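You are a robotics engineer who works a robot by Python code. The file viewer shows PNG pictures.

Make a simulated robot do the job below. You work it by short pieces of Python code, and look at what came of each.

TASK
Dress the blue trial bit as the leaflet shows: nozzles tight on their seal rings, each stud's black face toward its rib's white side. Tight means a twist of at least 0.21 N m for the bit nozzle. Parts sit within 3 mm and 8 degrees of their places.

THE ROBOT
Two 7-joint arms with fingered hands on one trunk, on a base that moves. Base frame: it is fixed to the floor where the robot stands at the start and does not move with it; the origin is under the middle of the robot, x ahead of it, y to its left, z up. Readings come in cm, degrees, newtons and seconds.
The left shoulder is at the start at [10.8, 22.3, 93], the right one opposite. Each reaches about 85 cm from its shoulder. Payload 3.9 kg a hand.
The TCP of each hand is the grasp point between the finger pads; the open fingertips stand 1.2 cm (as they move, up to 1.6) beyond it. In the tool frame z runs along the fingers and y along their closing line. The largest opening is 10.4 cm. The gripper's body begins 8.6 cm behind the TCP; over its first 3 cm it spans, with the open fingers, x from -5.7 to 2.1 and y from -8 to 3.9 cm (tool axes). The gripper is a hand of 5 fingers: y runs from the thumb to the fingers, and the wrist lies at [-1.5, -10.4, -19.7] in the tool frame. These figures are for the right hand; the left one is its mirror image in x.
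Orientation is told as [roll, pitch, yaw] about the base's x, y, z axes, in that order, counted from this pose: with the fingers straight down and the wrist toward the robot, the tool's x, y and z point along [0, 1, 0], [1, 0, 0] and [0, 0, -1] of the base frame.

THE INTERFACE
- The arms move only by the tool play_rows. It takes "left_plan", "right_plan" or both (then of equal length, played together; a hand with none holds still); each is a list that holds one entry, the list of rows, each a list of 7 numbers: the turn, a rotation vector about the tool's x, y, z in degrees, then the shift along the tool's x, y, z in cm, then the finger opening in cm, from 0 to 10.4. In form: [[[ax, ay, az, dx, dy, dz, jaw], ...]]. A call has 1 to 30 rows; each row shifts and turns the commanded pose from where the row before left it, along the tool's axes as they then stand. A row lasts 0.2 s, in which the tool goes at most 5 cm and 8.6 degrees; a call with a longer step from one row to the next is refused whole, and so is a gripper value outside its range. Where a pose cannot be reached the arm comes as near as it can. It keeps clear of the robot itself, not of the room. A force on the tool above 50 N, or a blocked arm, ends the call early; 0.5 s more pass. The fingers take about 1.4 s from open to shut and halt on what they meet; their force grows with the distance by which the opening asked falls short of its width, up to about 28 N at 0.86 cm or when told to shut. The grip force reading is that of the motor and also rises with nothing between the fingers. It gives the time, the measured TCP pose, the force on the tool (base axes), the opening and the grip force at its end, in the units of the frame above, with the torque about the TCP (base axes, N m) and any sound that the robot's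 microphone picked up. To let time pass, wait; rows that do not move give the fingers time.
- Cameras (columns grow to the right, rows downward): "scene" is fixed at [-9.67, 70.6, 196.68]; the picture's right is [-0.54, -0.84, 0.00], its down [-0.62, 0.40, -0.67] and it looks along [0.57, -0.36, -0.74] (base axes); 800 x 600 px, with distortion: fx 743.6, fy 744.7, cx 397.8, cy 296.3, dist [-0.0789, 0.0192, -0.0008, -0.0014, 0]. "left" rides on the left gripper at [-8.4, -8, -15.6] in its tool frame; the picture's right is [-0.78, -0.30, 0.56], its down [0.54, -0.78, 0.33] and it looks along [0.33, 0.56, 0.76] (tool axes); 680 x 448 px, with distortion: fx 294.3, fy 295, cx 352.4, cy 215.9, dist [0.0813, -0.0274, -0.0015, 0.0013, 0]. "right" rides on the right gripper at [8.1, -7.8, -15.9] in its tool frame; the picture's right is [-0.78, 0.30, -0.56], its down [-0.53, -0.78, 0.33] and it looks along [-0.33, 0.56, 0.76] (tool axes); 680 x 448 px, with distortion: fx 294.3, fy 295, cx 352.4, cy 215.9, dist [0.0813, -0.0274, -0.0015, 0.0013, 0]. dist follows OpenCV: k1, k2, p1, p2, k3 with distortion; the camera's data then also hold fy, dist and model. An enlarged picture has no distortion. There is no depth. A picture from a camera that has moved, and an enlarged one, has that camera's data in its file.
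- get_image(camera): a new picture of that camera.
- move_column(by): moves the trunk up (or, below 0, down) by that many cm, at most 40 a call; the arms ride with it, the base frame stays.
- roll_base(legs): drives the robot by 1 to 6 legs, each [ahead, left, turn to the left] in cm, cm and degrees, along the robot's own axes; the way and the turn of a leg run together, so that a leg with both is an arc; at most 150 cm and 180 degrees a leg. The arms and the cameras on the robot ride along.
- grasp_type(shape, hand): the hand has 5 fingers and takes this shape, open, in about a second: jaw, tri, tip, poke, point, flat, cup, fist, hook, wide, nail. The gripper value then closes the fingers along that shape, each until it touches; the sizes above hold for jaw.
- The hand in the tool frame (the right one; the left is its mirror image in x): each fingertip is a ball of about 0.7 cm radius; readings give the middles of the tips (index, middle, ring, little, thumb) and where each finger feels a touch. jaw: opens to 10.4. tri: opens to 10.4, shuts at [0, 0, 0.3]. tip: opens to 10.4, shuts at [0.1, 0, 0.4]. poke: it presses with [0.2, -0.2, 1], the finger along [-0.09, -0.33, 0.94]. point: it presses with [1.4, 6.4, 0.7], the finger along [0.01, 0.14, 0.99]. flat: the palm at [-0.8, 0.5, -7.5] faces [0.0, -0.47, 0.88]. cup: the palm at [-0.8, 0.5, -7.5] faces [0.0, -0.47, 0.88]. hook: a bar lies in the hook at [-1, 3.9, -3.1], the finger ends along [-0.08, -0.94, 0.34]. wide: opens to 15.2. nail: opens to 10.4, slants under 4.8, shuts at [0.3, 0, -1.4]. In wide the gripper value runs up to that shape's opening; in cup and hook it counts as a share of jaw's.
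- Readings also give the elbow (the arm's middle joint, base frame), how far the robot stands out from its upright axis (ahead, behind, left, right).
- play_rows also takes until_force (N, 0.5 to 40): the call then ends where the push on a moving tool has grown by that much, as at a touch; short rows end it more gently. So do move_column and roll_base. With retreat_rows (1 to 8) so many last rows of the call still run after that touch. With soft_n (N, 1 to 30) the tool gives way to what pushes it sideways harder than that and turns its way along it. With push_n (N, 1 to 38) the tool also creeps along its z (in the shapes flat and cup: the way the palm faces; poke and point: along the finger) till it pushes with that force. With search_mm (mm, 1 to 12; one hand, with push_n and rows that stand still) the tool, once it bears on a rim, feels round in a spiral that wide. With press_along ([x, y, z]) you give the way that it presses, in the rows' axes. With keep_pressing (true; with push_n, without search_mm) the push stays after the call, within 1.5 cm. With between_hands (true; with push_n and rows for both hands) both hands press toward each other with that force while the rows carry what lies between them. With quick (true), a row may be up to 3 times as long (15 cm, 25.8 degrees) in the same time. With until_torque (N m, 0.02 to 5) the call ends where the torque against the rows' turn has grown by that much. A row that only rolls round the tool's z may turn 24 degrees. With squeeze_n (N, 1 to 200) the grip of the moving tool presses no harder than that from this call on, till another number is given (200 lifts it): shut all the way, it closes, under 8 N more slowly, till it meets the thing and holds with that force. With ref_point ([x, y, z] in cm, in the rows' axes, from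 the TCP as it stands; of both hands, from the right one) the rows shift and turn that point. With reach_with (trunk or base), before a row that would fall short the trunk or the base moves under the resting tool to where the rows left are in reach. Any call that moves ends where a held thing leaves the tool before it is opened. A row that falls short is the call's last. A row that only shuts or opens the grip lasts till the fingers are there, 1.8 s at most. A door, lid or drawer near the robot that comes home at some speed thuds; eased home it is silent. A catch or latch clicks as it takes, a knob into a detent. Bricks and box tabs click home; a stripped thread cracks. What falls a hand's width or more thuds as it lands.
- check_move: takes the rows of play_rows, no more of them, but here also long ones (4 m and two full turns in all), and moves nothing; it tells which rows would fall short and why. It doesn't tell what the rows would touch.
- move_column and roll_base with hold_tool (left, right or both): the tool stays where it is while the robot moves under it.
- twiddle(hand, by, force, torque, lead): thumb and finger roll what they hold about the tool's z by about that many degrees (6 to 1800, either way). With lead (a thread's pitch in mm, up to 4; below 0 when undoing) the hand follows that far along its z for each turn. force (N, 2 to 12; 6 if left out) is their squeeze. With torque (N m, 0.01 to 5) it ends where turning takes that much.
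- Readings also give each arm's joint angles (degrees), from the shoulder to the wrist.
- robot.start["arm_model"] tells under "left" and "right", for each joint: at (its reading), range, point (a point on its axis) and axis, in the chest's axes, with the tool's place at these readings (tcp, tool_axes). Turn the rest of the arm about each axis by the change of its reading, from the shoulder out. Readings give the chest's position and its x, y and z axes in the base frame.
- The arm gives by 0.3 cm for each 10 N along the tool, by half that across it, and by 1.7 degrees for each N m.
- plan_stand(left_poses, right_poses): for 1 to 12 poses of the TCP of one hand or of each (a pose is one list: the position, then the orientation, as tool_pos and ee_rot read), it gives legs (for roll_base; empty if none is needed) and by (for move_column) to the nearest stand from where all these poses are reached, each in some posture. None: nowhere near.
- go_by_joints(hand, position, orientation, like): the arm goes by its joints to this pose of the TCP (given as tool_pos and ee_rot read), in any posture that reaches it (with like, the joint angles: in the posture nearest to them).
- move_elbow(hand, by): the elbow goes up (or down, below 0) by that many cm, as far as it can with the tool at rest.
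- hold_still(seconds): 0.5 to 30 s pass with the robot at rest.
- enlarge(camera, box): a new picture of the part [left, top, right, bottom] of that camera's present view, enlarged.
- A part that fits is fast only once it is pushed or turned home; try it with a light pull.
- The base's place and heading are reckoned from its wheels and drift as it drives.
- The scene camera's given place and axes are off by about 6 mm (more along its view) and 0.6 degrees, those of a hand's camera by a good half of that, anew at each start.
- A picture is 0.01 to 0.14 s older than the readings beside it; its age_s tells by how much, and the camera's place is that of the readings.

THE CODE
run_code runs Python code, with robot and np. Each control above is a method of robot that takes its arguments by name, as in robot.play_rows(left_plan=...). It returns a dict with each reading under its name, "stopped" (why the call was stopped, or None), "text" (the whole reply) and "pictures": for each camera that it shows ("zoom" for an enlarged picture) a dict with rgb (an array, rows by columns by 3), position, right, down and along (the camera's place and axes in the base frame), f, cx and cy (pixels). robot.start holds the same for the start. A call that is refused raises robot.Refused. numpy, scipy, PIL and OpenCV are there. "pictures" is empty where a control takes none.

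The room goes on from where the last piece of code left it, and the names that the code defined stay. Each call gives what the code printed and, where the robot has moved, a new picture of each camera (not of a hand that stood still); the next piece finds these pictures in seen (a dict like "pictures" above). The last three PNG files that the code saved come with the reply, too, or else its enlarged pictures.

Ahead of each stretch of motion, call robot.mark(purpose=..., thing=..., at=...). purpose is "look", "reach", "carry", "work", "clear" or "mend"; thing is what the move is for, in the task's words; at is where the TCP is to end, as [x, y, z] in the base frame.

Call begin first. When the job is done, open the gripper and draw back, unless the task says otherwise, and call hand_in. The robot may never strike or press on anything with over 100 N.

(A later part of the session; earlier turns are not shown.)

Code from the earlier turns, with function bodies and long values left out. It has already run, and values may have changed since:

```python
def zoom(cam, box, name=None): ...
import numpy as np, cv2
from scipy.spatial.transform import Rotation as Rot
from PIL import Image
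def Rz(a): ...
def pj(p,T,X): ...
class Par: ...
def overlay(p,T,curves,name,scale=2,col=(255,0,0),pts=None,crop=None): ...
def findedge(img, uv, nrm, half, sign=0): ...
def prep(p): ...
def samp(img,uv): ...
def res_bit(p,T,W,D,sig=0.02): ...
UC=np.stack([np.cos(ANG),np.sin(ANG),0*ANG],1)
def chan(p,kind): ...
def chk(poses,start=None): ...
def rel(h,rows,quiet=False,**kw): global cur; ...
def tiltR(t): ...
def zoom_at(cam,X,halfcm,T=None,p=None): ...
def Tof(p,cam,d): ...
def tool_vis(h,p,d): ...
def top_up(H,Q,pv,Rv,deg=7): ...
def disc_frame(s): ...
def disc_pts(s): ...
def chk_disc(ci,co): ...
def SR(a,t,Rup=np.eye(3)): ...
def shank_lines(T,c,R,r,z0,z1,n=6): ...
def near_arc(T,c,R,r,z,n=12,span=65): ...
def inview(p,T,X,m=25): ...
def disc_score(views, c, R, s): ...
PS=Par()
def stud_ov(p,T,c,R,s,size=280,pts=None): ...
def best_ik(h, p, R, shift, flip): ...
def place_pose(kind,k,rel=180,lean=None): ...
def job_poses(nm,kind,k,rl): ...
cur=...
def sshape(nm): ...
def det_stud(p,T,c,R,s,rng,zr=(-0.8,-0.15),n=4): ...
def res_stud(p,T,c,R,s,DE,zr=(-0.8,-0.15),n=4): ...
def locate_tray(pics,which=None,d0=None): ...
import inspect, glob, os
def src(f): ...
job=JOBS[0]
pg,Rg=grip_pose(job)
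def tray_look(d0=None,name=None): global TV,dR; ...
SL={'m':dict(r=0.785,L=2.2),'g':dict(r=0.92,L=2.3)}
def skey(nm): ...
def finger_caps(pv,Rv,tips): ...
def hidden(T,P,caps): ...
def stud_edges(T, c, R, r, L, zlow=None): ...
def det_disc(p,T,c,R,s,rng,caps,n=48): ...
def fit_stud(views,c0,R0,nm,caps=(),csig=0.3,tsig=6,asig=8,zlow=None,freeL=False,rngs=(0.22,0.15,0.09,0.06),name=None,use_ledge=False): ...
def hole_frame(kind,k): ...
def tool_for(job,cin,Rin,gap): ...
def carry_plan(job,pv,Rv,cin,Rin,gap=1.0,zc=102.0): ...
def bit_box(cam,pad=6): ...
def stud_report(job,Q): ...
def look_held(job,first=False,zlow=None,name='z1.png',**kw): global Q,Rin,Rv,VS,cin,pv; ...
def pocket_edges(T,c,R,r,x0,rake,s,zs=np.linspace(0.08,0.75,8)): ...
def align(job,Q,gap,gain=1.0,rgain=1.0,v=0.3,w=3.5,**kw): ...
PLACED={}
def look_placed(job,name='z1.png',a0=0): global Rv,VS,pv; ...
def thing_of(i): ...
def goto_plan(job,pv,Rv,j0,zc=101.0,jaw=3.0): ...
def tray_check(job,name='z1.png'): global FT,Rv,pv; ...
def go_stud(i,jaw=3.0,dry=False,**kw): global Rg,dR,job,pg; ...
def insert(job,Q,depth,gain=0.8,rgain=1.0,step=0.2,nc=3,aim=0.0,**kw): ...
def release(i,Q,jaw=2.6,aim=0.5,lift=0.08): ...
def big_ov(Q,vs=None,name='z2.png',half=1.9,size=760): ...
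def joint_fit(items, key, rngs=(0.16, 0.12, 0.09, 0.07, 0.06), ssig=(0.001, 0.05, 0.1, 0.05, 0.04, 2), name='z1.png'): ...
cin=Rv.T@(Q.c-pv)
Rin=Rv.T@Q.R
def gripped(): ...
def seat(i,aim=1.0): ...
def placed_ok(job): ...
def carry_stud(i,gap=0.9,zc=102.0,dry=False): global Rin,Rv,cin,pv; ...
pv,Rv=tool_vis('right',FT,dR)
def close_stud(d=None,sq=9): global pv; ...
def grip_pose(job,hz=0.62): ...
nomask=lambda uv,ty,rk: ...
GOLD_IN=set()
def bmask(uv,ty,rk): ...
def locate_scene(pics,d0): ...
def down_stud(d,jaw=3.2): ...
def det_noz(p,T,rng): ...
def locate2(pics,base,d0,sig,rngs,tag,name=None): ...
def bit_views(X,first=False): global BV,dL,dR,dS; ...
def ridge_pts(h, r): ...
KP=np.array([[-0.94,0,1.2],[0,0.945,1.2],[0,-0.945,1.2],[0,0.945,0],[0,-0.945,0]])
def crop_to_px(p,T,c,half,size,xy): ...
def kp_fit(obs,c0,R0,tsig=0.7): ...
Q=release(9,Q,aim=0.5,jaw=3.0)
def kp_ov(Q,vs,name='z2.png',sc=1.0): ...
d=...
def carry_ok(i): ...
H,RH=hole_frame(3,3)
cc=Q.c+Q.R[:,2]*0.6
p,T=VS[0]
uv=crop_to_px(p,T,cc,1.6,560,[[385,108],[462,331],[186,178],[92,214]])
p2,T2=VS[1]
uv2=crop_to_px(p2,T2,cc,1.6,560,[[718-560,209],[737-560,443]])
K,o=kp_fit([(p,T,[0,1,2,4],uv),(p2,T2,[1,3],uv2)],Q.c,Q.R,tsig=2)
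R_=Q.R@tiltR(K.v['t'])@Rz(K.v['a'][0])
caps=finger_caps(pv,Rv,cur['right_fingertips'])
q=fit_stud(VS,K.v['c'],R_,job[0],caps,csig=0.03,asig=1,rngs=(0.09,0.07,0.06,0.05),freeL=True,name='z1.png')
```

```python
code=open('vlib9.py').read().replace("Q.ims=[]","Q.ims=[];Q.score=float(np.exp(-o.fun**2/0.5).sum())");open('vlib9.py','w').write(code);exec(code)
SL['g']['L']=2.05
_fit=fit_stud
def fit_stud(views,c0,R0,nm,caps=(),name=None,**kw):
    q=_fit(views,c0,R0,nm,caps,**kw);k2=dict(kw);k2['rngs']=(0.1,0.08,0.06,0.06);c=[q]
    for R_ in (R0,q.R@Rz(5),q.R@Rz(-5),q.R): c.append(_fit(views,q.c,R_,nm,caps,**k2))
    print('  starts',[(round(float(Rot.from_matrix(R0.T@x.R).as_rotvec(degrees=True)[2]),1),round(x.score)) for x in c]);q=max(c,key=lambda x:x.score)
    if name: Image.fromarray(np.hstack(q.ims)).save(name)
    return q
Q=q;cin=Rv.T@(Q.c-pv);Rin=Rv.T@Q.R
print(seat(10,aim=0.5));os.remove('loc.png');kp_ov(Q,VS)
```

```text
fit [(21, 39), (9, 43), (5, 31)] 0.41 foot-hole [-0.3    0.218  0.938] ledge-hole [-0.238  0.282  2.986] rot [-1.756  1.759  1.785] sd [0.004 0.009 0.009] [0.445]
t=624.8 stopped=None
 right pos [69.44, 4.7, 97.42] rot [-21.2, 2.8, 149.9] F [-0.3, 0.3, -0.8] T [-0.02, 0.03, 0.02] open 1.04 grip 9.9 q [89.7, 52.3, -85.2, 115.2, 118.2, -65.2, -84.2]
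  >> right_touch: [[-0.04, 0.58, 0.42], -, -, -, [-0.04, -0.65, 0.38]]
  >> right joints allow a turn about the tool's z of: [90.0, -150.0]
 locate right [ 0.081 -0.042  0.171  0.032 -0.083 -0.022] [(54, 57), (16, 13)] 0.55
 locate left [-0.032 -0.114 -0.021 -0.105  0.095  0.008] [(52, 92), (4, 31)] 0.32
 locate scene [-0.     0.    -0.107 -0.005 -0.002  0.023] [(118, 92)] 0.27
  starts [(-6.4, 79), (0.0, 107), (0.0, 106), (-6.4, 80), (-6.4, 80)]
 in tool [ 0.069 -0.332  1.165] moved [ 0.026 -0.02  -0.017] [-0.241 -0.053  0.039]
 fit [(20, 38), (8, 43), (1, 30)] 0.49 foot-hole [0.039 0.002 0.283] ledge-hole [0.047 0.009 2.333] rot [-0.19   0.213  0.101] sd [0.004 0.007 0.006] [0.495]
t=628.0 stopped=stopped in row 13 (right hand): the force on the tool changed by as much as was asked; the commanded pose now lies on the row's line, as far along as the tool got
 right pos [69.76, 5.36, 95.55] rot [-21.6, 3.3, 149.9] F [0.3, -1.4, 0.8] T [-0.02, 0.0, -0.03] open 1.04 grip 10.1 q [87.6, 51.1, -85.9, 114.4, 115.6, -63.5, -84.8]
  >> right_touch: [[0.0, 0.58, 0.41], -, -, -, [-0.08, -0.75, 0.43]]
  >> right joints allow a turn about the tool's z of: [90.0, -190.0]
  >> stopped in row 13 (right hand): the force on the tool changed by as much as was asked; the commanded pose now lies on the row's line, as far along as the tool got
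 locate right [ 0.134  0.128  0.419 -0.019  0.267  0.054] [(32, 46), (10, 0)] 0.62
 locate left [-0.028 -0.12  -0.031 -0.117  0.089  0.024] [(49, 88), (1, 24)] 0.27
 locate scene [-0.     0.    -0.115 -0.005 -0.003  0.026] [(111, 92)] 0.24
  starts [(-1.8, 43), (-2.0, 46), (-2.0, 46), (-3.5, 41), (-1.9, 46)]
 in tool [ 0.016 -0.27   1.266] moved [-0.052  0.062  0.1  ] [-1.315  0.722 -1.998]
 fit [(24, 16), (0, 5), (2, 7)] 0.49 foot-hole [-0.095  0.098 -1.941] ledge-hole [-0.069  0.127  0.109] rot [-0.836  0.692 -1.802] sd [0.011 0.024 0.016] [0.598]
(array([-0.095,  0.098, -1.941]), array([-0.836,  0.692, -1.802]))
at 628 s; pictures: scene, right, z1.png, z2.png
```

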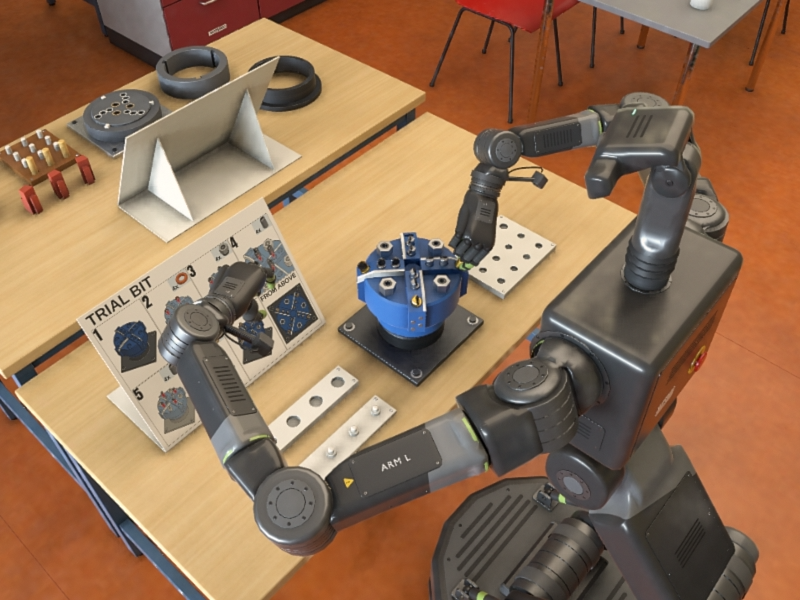

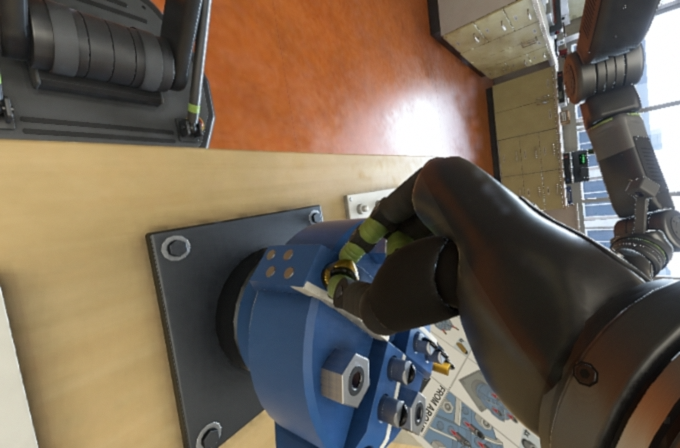

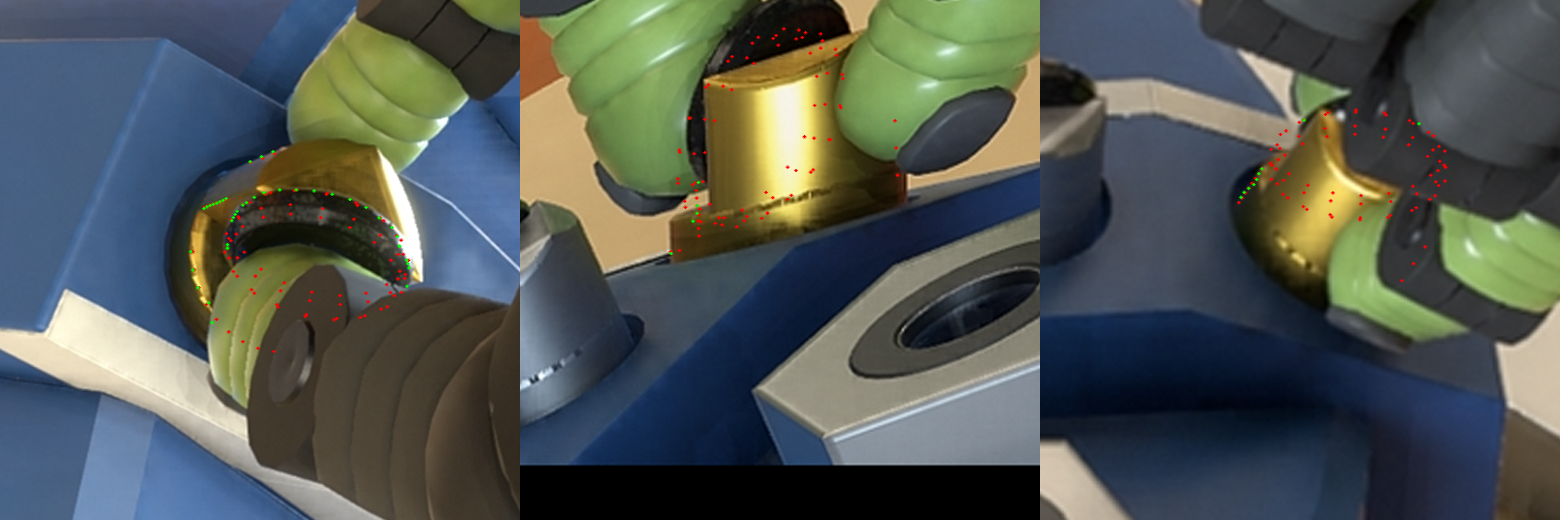

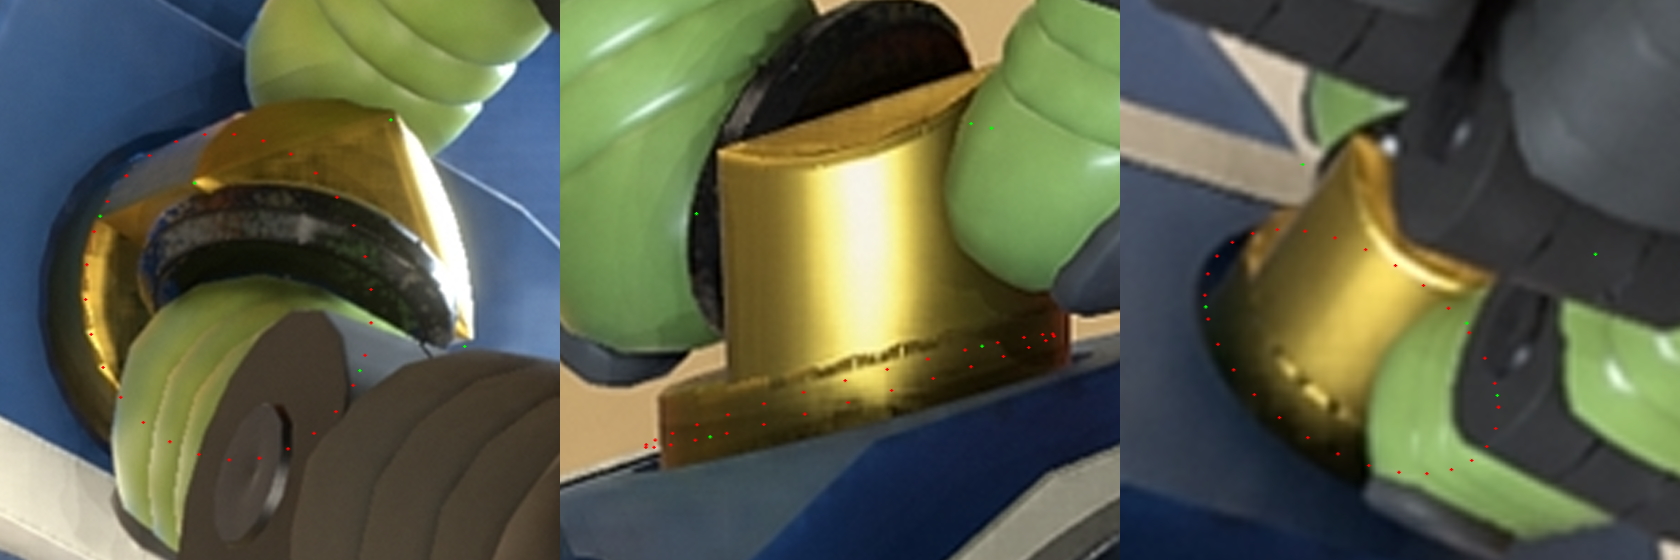

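```python
cc=Q.c+Q.R[:,2]*0.6
p,T=VS[0];uv=crop_to_px(p,T,cc,1.6,560,[[397,114],[473,339],[194,183],[98,220]])
p2,T2=VS[1];uv2=crop_to_px(p2,T2,cc,1.6,560,[[719-560,151],[729-560,383]])
p3,T3_=VS[2];uv3=crop_to_px(p3,T3_,cc,1.6,560,[[1357-1120,133]])
K,o=kp_fit([(p,T,[0,1,2,4],uv),(p2,T2,[1,3],uv2),(p3,T3_,[1],uv3)],H+RH[:,2]*0.41,RH);print(RH.T@(K.v['c']-H),K.v['a'],K.sd['a'],K.v['t'],np.round(o.fun,1))
```

```text
[-0.003  0.007  0.405] [1.409] [0.578] [-0.644  0.64 ] [-2.7 -2.6  0.1 -2.4 -0.6 -0.3 -0.5 -1.1 -2.8  0.1 -2.  -2.  -3.1 -0.   0.   0.1 -0.   0.1 -0.9  0.9]
at 628 s; pictures: none, as the robot has not moved
```

```python
Q.c=K.v['c'];Q.R=RH@Rz(K.v['a'][0]);dR=np.array([0.1,-0.03,0.2,0.03,0,0])
Q=release(10,Q,aim=1.0,jaw=3.0);os.remove('loc.png');kp_ov(Q,VS)
```

```text
t=630.4 stopped=None
 right pos [69.23, 4.6, 97.44] rot [-21.6, 3.3, 149.9] F [-0.9, 0.4, -0.1] T [0.0, -0.04, -0.03] open 3.12 grip 0.0 q [89.2, 52.8, -84.1, 116.3, 117.3, -65.3, -83.4]
  >> right joints allow a turn about the tool's z of: [80.0, -150.0]
 locate right [ 0.182 -0.084  0.33   0.119  0.049  0.023] [(27, 57), (6, 11)] 0.53
 locate left [-0.02  -0.127 -0.033 -0.099  0.086  0.008] [(49, 92), (2, 38)] 0.28
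 locate scene [-0.     0.    -0.121 -0.005 -0.003  0.027] [(111, 92)] 0.25
  starts [(-0.2, 94), (-0.2, 93), (-0.2, 95), (-0.2, 94), (-0.2, 95)]
 fit [(34, 23), (21, 17), (12, 13)] 0.47 foot-hole [-0.04  -0.117 -1.632] ledge-hole [-0.019 -0.062  0.417] rot [-1.528  0.569 -0.212] sd [0.005 0.011 0.006] [0.443]
at 630 s; pictures: scene, right, z1.png, z2.png
```

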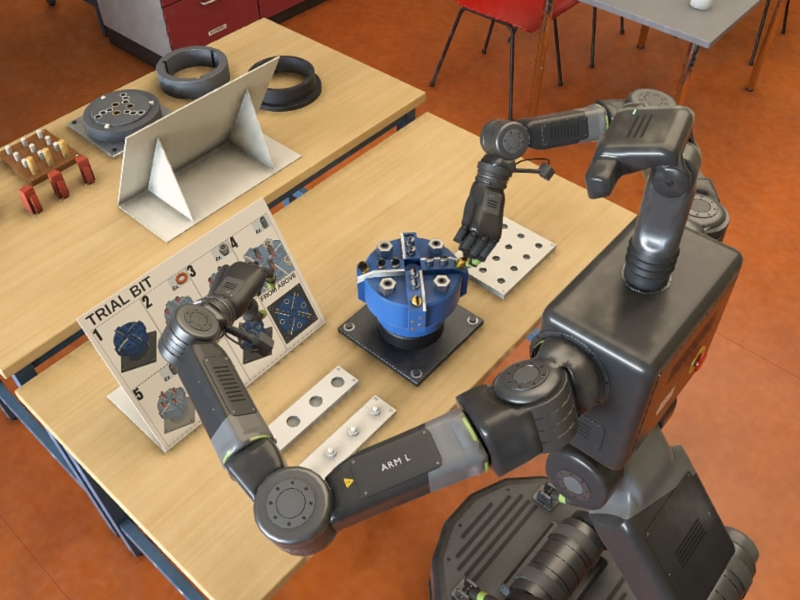

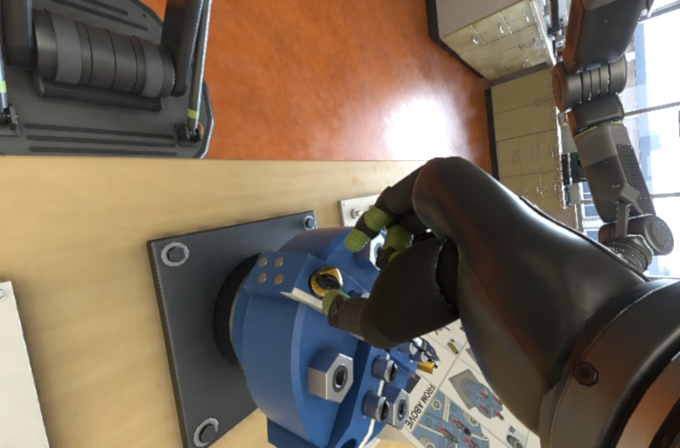

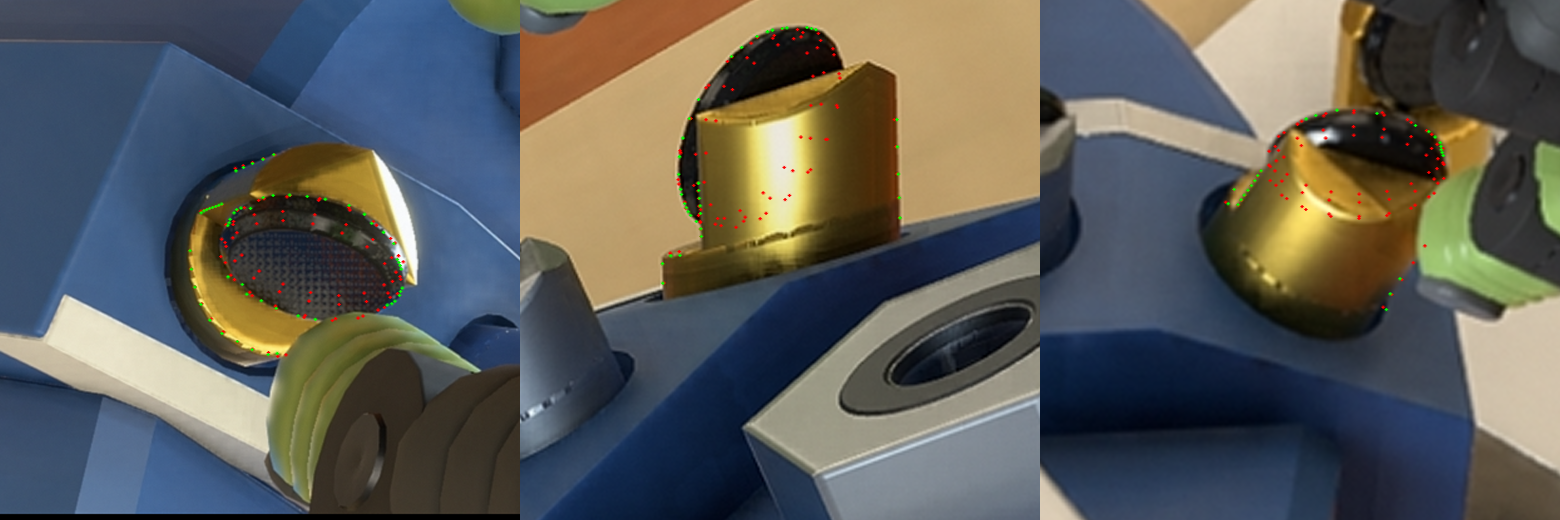

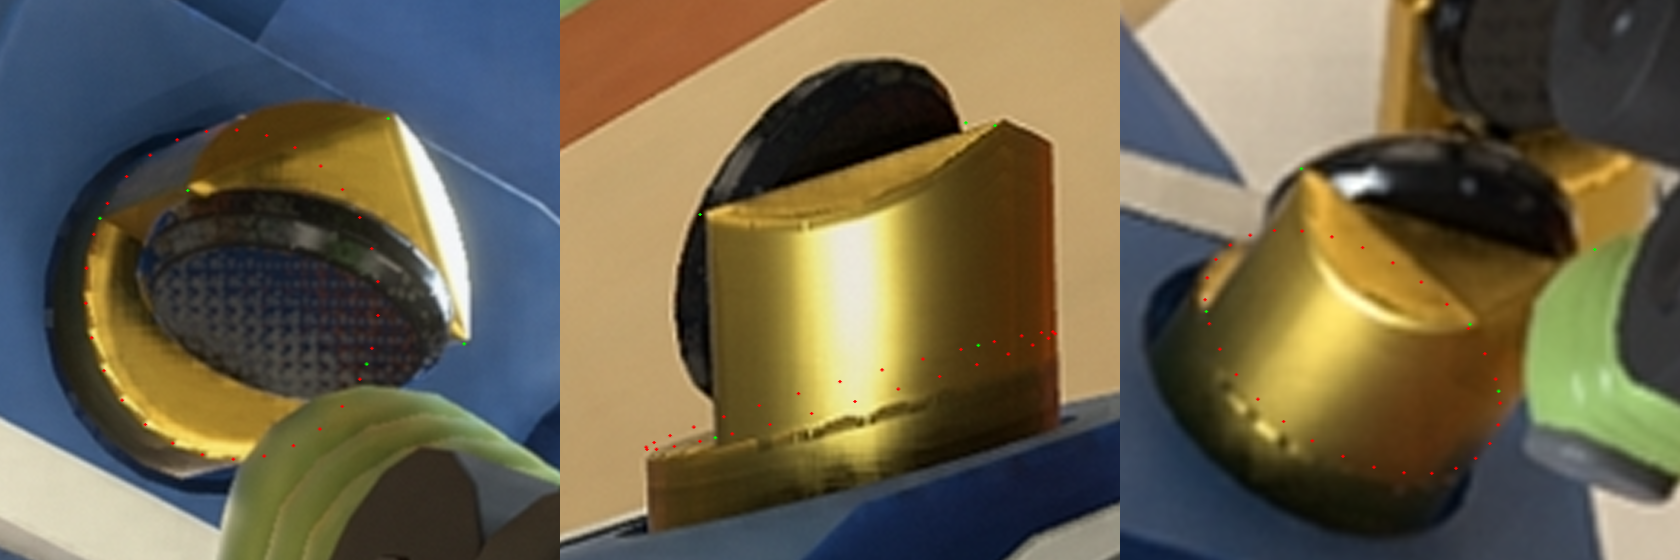

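```python
GOLD_IN.add(3)
d=go_stud(11,jaw=3.2,zc=101.0)
print(cur['right_joint angles'])
```

```text
('g0', 3, 0, 0) 13 every row is in reach
t=633.2 stopped=None
 right pos [84.63, -6.99, 82.11] rot [-19.8, 0.2, 177.4] F [-0.5, 0.6, 0.2] T [0.02, 0.03, 0.0] open 3.34 grip 0.0 q [76.2, 39.3, -87.6, 57.4, 119.3, -97.0, -151.2]
  >> right joints allow a turn about the tool's z of: [120.0, -30.0]
 tray [-0.033 -0.009 -0.056  0.216 -0.138  0.087] 1 0.74
  starts [(-3.6, 22), (-3.4, 23), (-3.5, 20), (-4.3, 22), (-4.0, 23)]
 seen [84.644 -7.25  82.177] [-19.512   0.004 177.753] to go [0.282 0.425 2.307] turn [ 0.139 -0.488  0.397] own fit [-0.065  0.093  0.01 ] [-3.372] [(1, 22)]
[76.2, 39.3, -87.6, 57.4, 119.3, -97.0, -151.2]
at 633 s; pictures: scene, right, z1.png
```

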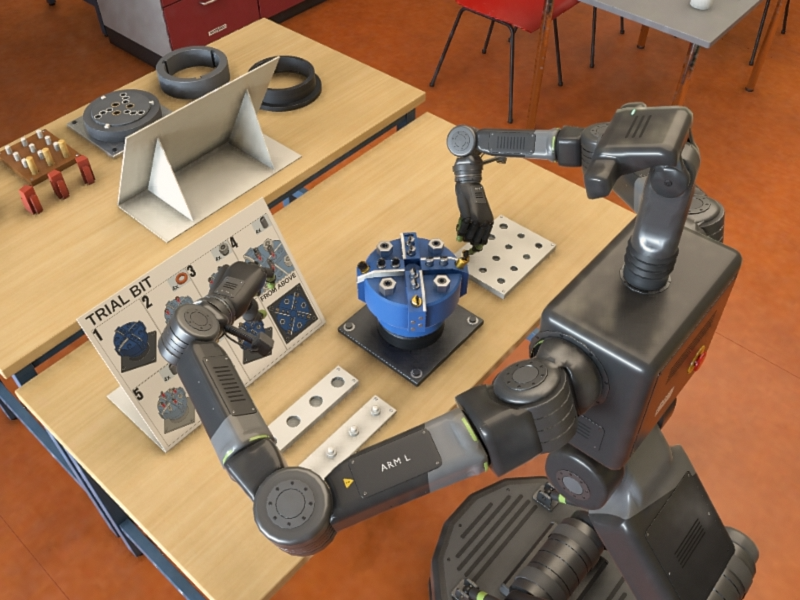

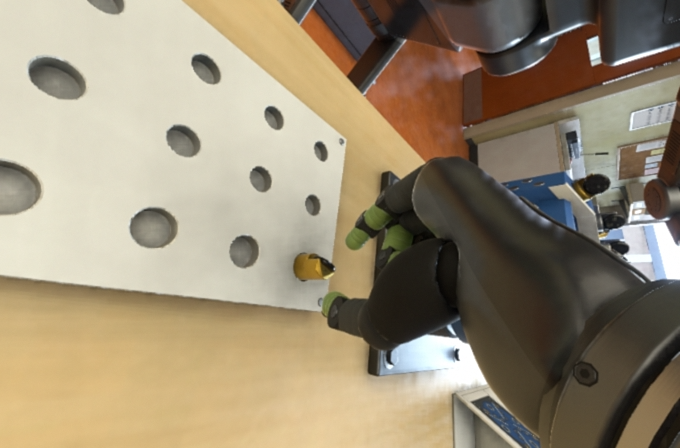

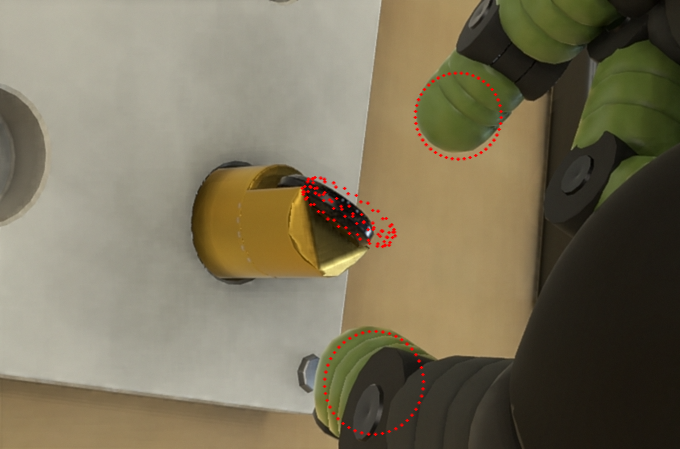

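```python
HOLES=[nm for nm in PS.v if len(nm)==2 and nm[1].isdigit() and nm!='g0']
def holes_pts(r,z):
    return np.concatenate([UC[::3]*(r[1] if nm[0]=='g' else r[0])+[PS.v[nm][0],PS.v[nm][1],z] for nm in HOLES])
HO=np.tile(UC[::3],(len(HOLES),1))
def locate_holes(pics,d0,name=None):
    Q=Par();Q.add('d',d0,[.2,.2,.2,.25,.25,.25]);Q.add('r',[0.9,1.05],0.1);Q.add('z',[77.58],0.03)
    for rng in (0.45,0.3,0.2,0.1,0.07):
        Ds=[]
        for p in pics:
            T=Tof(p,'right',Q.v['d']);W=holes_pts(Q.v['r'],Q.v['z'][0]);prep(p);uv,z=pj(p,T,W);Tn=np.stack([-HO[:,1],HO[:,0],HO[:,2]],1)
            t=pj(p,T,W+0.01*Tn)[0]-uv;t/=np.linalg.norm(t,axis=1)[:,None];nr=np.stack([-t[:,1],t[:,0]],1);nr*=np.sign((nr*(pj(p,T,W+0.01*HO)[0]-uv)).sum(1))[:,None];ppc=p['f']/np.median(z)
            o,s,ok=findedge(chan(p,'lt'),uv,nr,max(2,rng*ppc),1);e=uv+o[:,None]*nr;co=samp(p['_c'],e+0.12*ppc*nr);ok&=(s>4)&(co.min(1)>110)&(z>3);idx=np.where(ok)[0]
            Ds.append(dict(idx=idx,uv=e[idx],nr=nr[idx]))
        o=Q.solve(lambda v:np.concatenate([res_bit(p,Tof(p,'right',v['d']),holes_pts(v['r'],v['z'][0]),D,max(0.04,rng*0.3)) for p,D in zip(pics,Ds)]),max_nfev=20)
    if name: overlay(pics[0],Tof(pics[0],'right',Q.v['d']),[holes_pts(Q.v['r'],Q.v['z'][0])],name,scale=1.5,pts=Ds[0]['uv'])
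    print(' holes',Q.v,[len(D['idx']) for D in Ds],round(float(np.std(o.fun)),2));return Q.v['d']
def g0_check():
    global dR,pv,Rv,FT,q
    ph=zoom('right',[110,90,380,290]);ph2=zoom('right',[0,0,340,260]);dR=locate_holes([ph,ph2],dR,'z1.png');FT=zoom('right',[270,215,385,320]);T=Tof(FT,'right',dR);pv,Rv=tool_vis('right',FT,dR);x=PS.v['g0']
    q=fit_stud([(FT,T)],x[:3],Rz(x[3]),'g0',finger_caps(pv,Rv,cur['right_fingertips']),csig=[.08,.08,0.03],tsig=0.5,asig=4,zlow=-0.9,rngs=(0.1,0.08,0.06));kp_ov(q,[(FT,T)])
    d=Rv.T@(pg-pv);print(pv,'to go',d,'own fit',q.c-x[:3],q.n,'in tool',Rv.T@(q.c-pv));return d
dR=np.array([0.2,-0.15,0.25,0,0,0.1]);d=g0_check()
```

```text
holes {'d': array([ 0.313, -0.02 ,  0.366, -0.023, -0.16 ,  0.109]), 'r': array([0.85 , 1.003]), 'z': array([77.58])} [210, 266] 0.42
  starts [(0.3, 34), (0.4, 34), (0.5, 34), (-0.5, 33), (0.4, 36)]
[84.389 -6.78  82.19 ] to go [0.721 0.158 2.164] own fit [-0.021  0.01   0.004] [(15, 22)] in tool [1.048 0.392 3.223]
at 633 s; pictures: z1.png, z2.png
```

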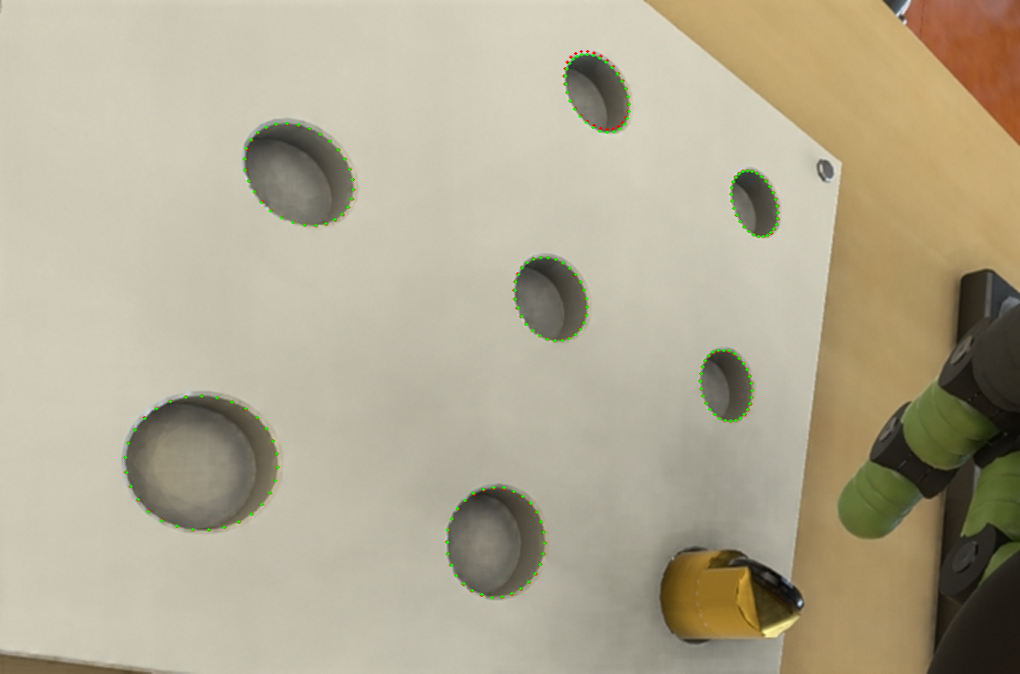

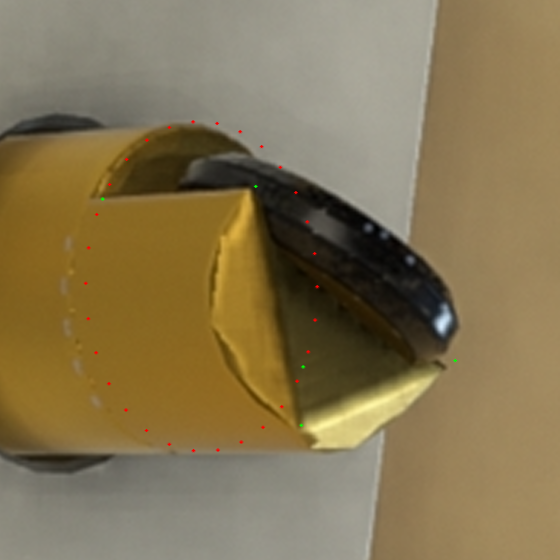

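```python
dw=Rv@d;print(dw)
rows=[[0,0,0,*(Rv.T@np.array([dw[0]*0.8*a,dw[1]*0.8*a,dw[2]*b])),3.2] for a,b in zip((0.7,0.3,0),(0.35,0.4,0.25))]
rel('right',rows,until_force=4);d=g0_check();print(carry_ok(11))
```

```text
[-0.15   0.051 -2.281]
t=634.6 stopped=None
 right pos [84.26, -6.81, 79.88] rot [-19.8, 0.2, 177.4] F [-1.0, -0.1, 0.3] T [-0.03, -0.02, -0.01] open 3.34 grip 0.1 q [73.9, 38.2, -87.4, 55.6, 118.3, -95.6, -152.9]
  >> right joints allow a turn about the tool's z of: [130.0, -30.0]
 holes {'d': array([ 0.371,  0.137,  0.414, -0.026, -0.12 ,  0.132]), 'r': array([0.848, 1.004]), 'z': array([77.58])} [209, 265] 0.42
  starts [(-0.4, 36), (-0.5, 36), (-0.2, 36), (-1.1, 36), (-0.4, 37)]
[84.157 -6.63  79.949] to go [ 0.103 -0.086  0.006] own fit [-0.022  0.017 -0.005] [(17, 22)] in tool [0.427 0.148 1.075]
24 every row is in reach
[[84.2, -6.6, 81.9], [84.2, -5.9, 85.4], [84.4, -4.5, 91.0], [84.5, -3.4, 94.5], [84.7, -2.0, 98.4], [84.9, -0.2, 100.9], [85.1, 1.9, 102.1], [85.4, 4.2, 102.2], [85.6, 6.2, 102.0], [84.9, 8.2, 99.8], [84.3, 8.6, 98.2]]
every row is in reach
True
at 635 s; pictures: scene, right, z1.png, z2.png
```

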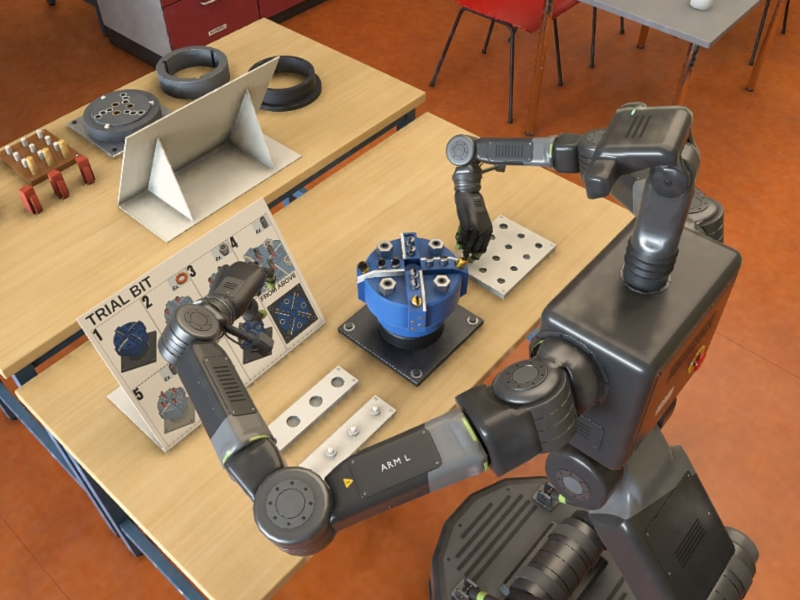

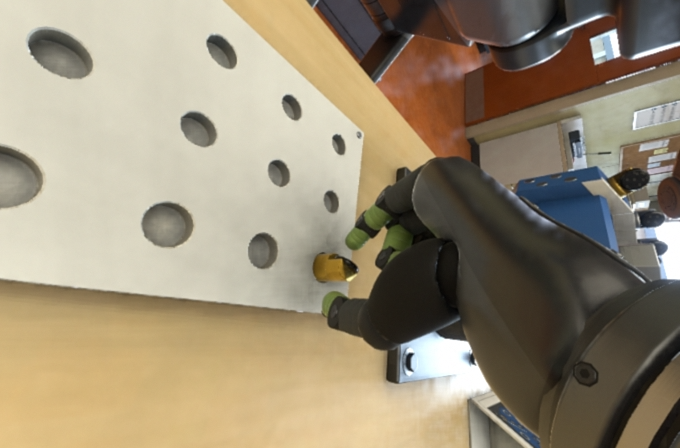

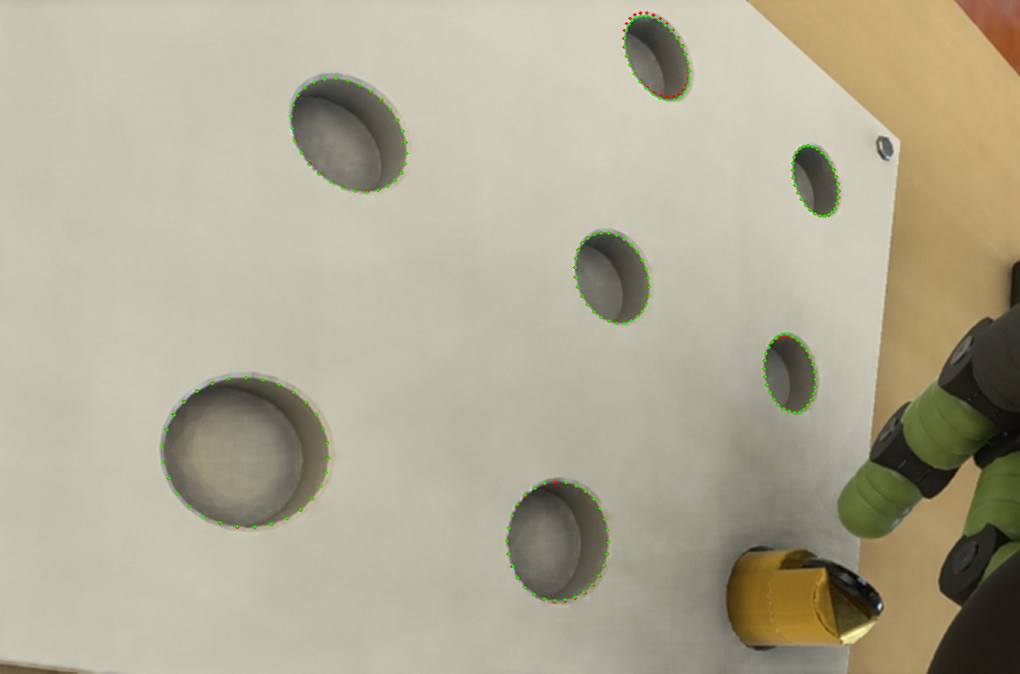

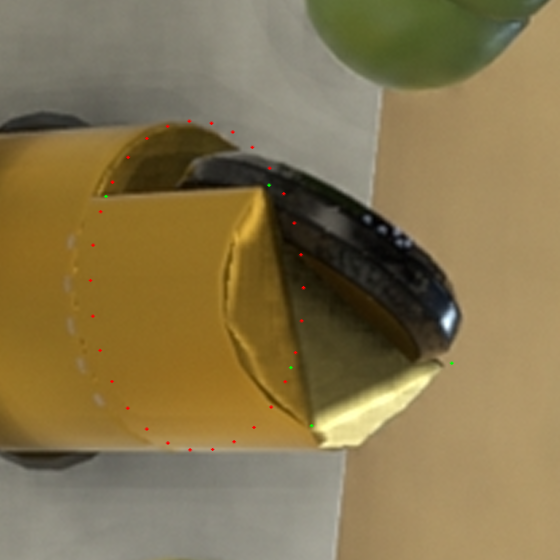

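```python
r=close_stud(d+[0.02,0,0.02],sq=10)
assert gripped()
print(carry_stud(11,gap=1.1));kp_ov(Q,VS)
```

```text
t=636.3 stopped=None
 right pos [84.44, -6.87, 79.74] rot [-19.8, 0.2, 177.4] F [-0.4, 0.6, 0.1] T [0.01, -0.01, 0.0] open 1.01 grip 10.1 q [73.9, 38.0, -87.4, 55.0, 118.2, -95.8, -153.3]
  >> right_touch: [[0.14, 0.72, 0.45], -, -, -, [0.02, -0.75, 0.31]]
  >> right joints allow a turn about the tool's z of: [130.0, -30.0]
[[0.07, 1.13, 0.36], [-0.88, -0.41, -4.96], [-2.37, -0.68, -5.75], [-3.56, -0.83, -6.45], [-0.03, -1.18, 0.35]]
24 every row is in reach
t=641.5 stopped=None
 right pos [84.35, 8.3, 98.25] rot [5.2, -4.6, 59.8] F [0.1, -0.7, -0.7] T [-0.02, -0.02, 0.01] open 0.98 grip 10.0 q [101.8, 46.0, -102.2, 99.9, 91.9, -41.6, 12.9]
  >> right_touch: [[0.19, 0.66, 0.51], -, -, -, [0.04, -0.57, 0.33]]
  >> right joints allow a turn about the tool's z of: [190.0, -150.0]
[[0.07, 1.13, 0.36], [-0.92, -0.34, -5.89], [-2.53, -0.46, -6.53], [-3.7, -0.58, -6.97], [-0.02, -1.21, 0.18]]
 locate right [-0.077 -0.152  0.057 -0.1   -0.03  -0.006] [(102, 70), (31, 0)] 0.35
 locate left [-0.02  -0.115 -0.032 -0.099  0.071  0.036] [(51, 81), (20, 39)] 0.3
 locate scene [-0.     0.    -0.116 -0.005 -0.003  0.028] [(113, 92)] 0.24
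  starts [(1.1, 132), (1.0, 135), (1.1, 133), (1.0, 134), (1.1, 134)]
 in tool [0.295 0.212 1.135] moved [-0.092  0.033 -0.008] [-2.99   1.679  1.042]
 fit [(14, 38), (14, 52), (35, 49)] 0.57 foot-hole [-0.133 -0.433  1.4  ] ledge-hole [-0.08  -0.327  3.447] rot [-2.958  1.508  0.831] sd [0.005 0.005 0.006] [0.462]
(array([-0.133, -0.433,  1.4  ]), array([-2.958,  1.508,  0.831]))
at 642 s; pictures: scene, right, loc.png, z1.png, z2.png
```

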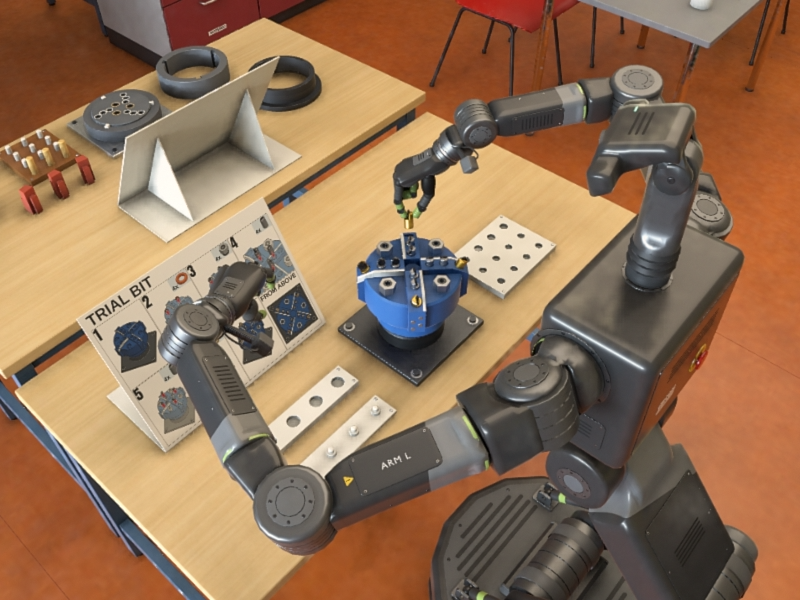

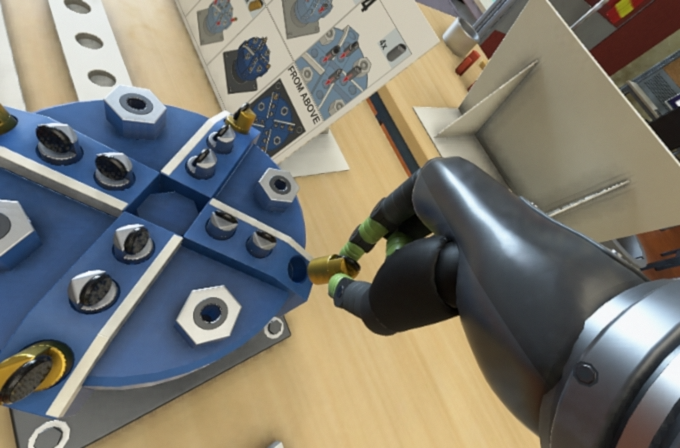

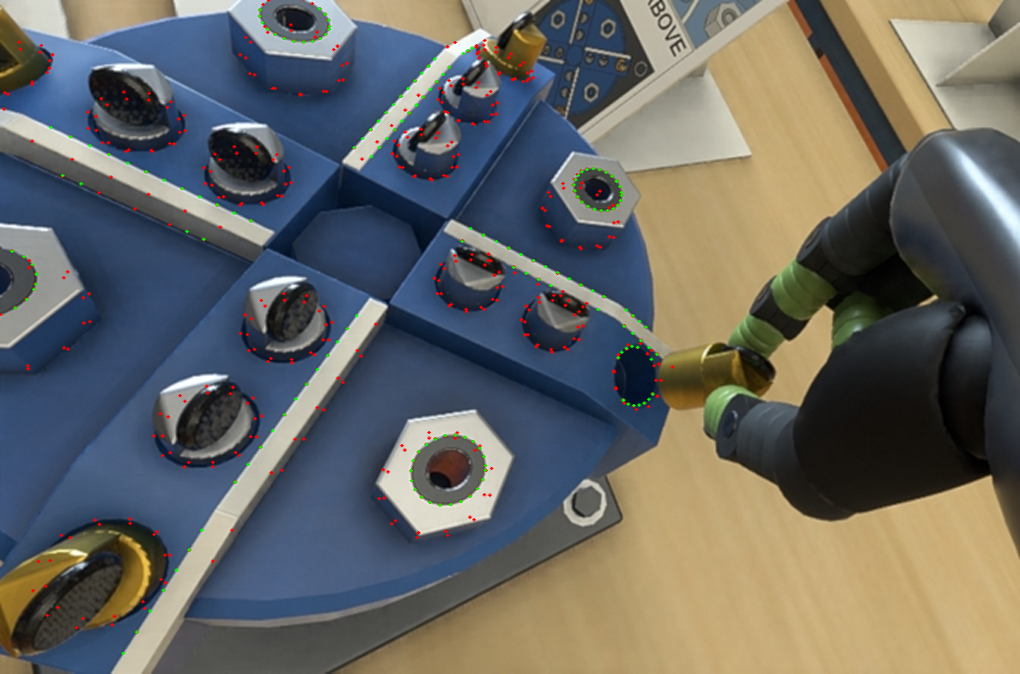

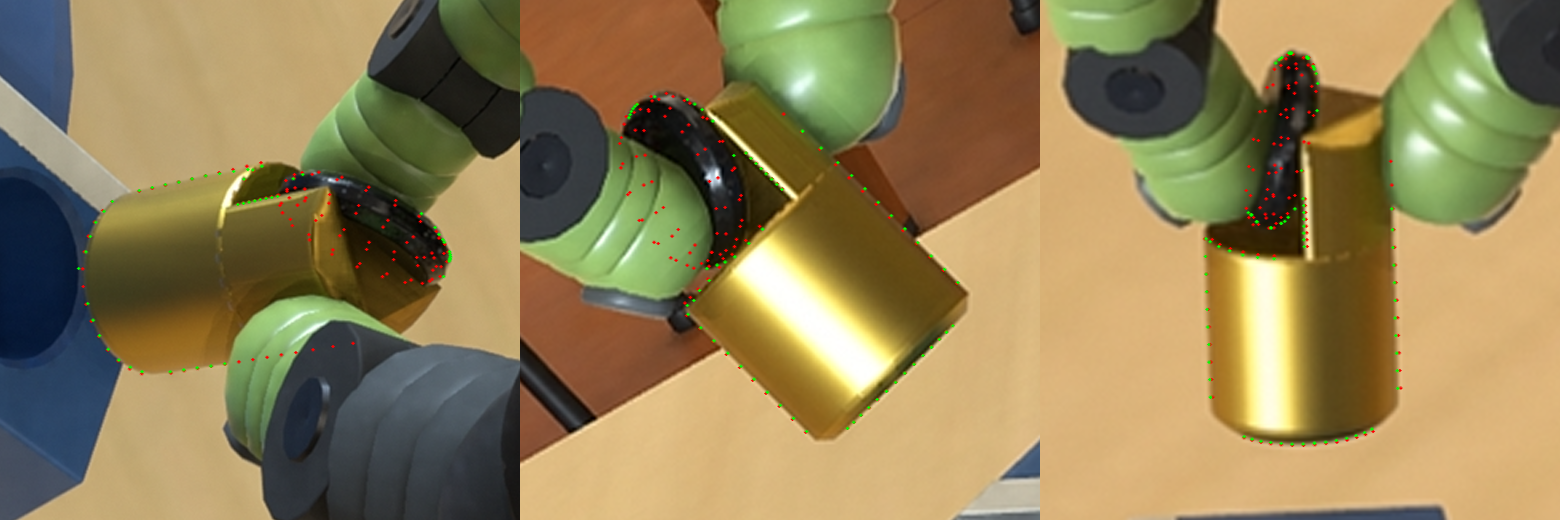

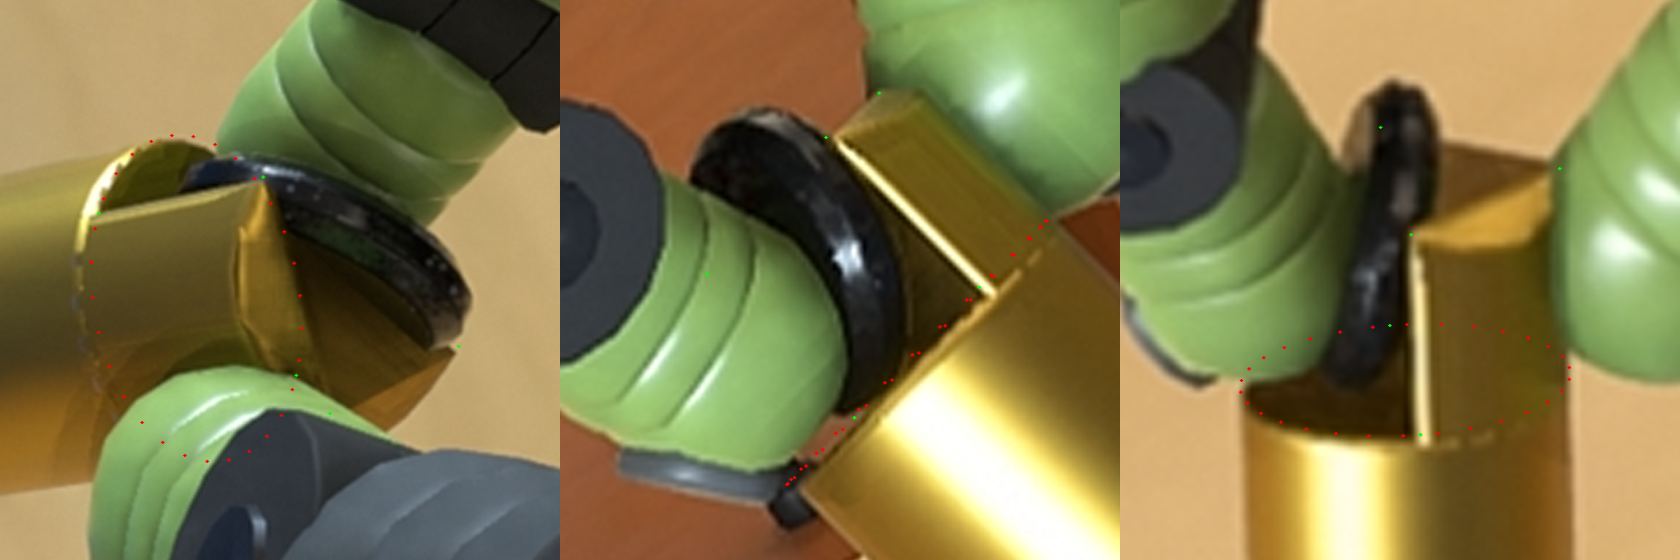

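```python
FV={}
for kind in (1,2,3):
    for k in range(4):
        if (kind,k)==(3,0): continue
        H,RH=hole_frame(kind,k);p=zoom_at('right',H+RH[:,2]*0.9,2.0);FV[kind,k]=[(p,Tof(p,'right',dR))]
print(seat(11,aim=0.8));os.remove('loc.png');kp_ov(Q,VS)
```

```text
fit [(14, 38), (14, 52), (35, 49)] 0.57 foot-hole [-0.133 -0.433  1.4  ] ledge-hole [-0.08  -0.327  3.447] rot [-2.958  1.508  0.831] sd [0.005 0.005 0.006] [0.462]
t=642.9 stopped=None
 right pos [83.76, 8.64, 97.29] rot [8.1, -5.6, 58.3] F [-0.4, -0.3, -0.6] T [-0.02, -0.01, 0.0] open 0.98 grip 9.9 q [99.9, 46.6, -101.9, 100.5, 91.8, -39.3, 14.7]
  >> right_touch: [[0.09, 0.64, 0.5], -, -, -, [-0.03, -0.62, 0.41]]
  >> right joints allow a turn about the tool's z of: [190.0, -160.0]
 locate right [-0.216 -0.199  0.037 -0.074 -0.02  -0.012] [(97, 72), (24, 0)] 0.37
 locate left [-0.024 -0.121 -0.018 -0.091  0.088  0.034] [(50, 83), (19, 32)] 0.29
 locate scene [-0.     0.    -0.097 -0.005 -0.003  0.028] [(99, 92)] 0.24
  starts [(-0.7, 139), (-0.7, 142), (-0.7, 142), (-0.7, 141), (-0.7, 142)]
 in tool [0.304 0.192 1.161] moved [ 0.01  -0.02   0.026] [-0.271 -0.504 -0.678]
 fit [(17, 39), (19, 53), (43, 41)] 0.57 foot-hole [ 0.043 -0.054  0.292] ledge-hole [ 0.024 -0.044  2.342] rot [-0.298 -0.533 -0.519] sd [0.005 0.004 0.006] [0.448]
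t=646.1 stopped=stopped in row 13 (right hand): the force on the tool changed by as much as was asked; the commanded pose now lies on the row's line, as far along as the tool got
 right pos [82.98, 9.09, 95.52] rot [8.6, -5.7, 59.5] F [0.8, -0.3, 1.1] T [-0.01, -0.01, 0.02] open 1.0 grip 9.5 q [97.5, 46.2, -102.0, 101.0, 90.2, -37.6, 14.6]
  >> right_touch: [[0.15, 0.79, 0.55], -, -, -, [-0.04, -0.74, 0.34]]
  >> right joints allow a turn about the tool's z of: [170.0, -160.0]
  >> stopped in row 13 (right hand): the force on the tool changed by as much as was asked; the commanded pose now lies on the row's line, as far along as the tool got
 locate right [-0.146 -0.157  0.081 -0.083  0.094 -0.101] [(90, 74), (17, 7)] 0.3
 locate left [-0.025 -0.114 -0.017 -0.088  0.099  0.016] [(51, 82), (19, 30)] 0.3
 locate scene [-0.     0.    -0.077 -0.005 -0.003  0.027] [(92, 92)] 0.22
  starts [(0.3, 91), (0.2, 90), (0.2, 92), (0.1, 93), (0.2, 93)]
 in tool [0.27  0.143 1.126] moved [-0.034 -0.049 -0.035] [-1.67   1.989  0.161]
 fit [(17, 11), (24, 19), (43, 16)] 0.55 foot-hole [-0.054 -0.079 -1.643] ledge-hole [ 0.007 -0.019  0.405] rot [-1.675  1.722  0.805] sd [0.009 0.009 0.007] [0.566]
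(array([-0.054, -0.079, -1.643]), array([-1.675,  1.722,  0.805]))
at 646 s; pictures: scene, right, z1.png, z2.png
```

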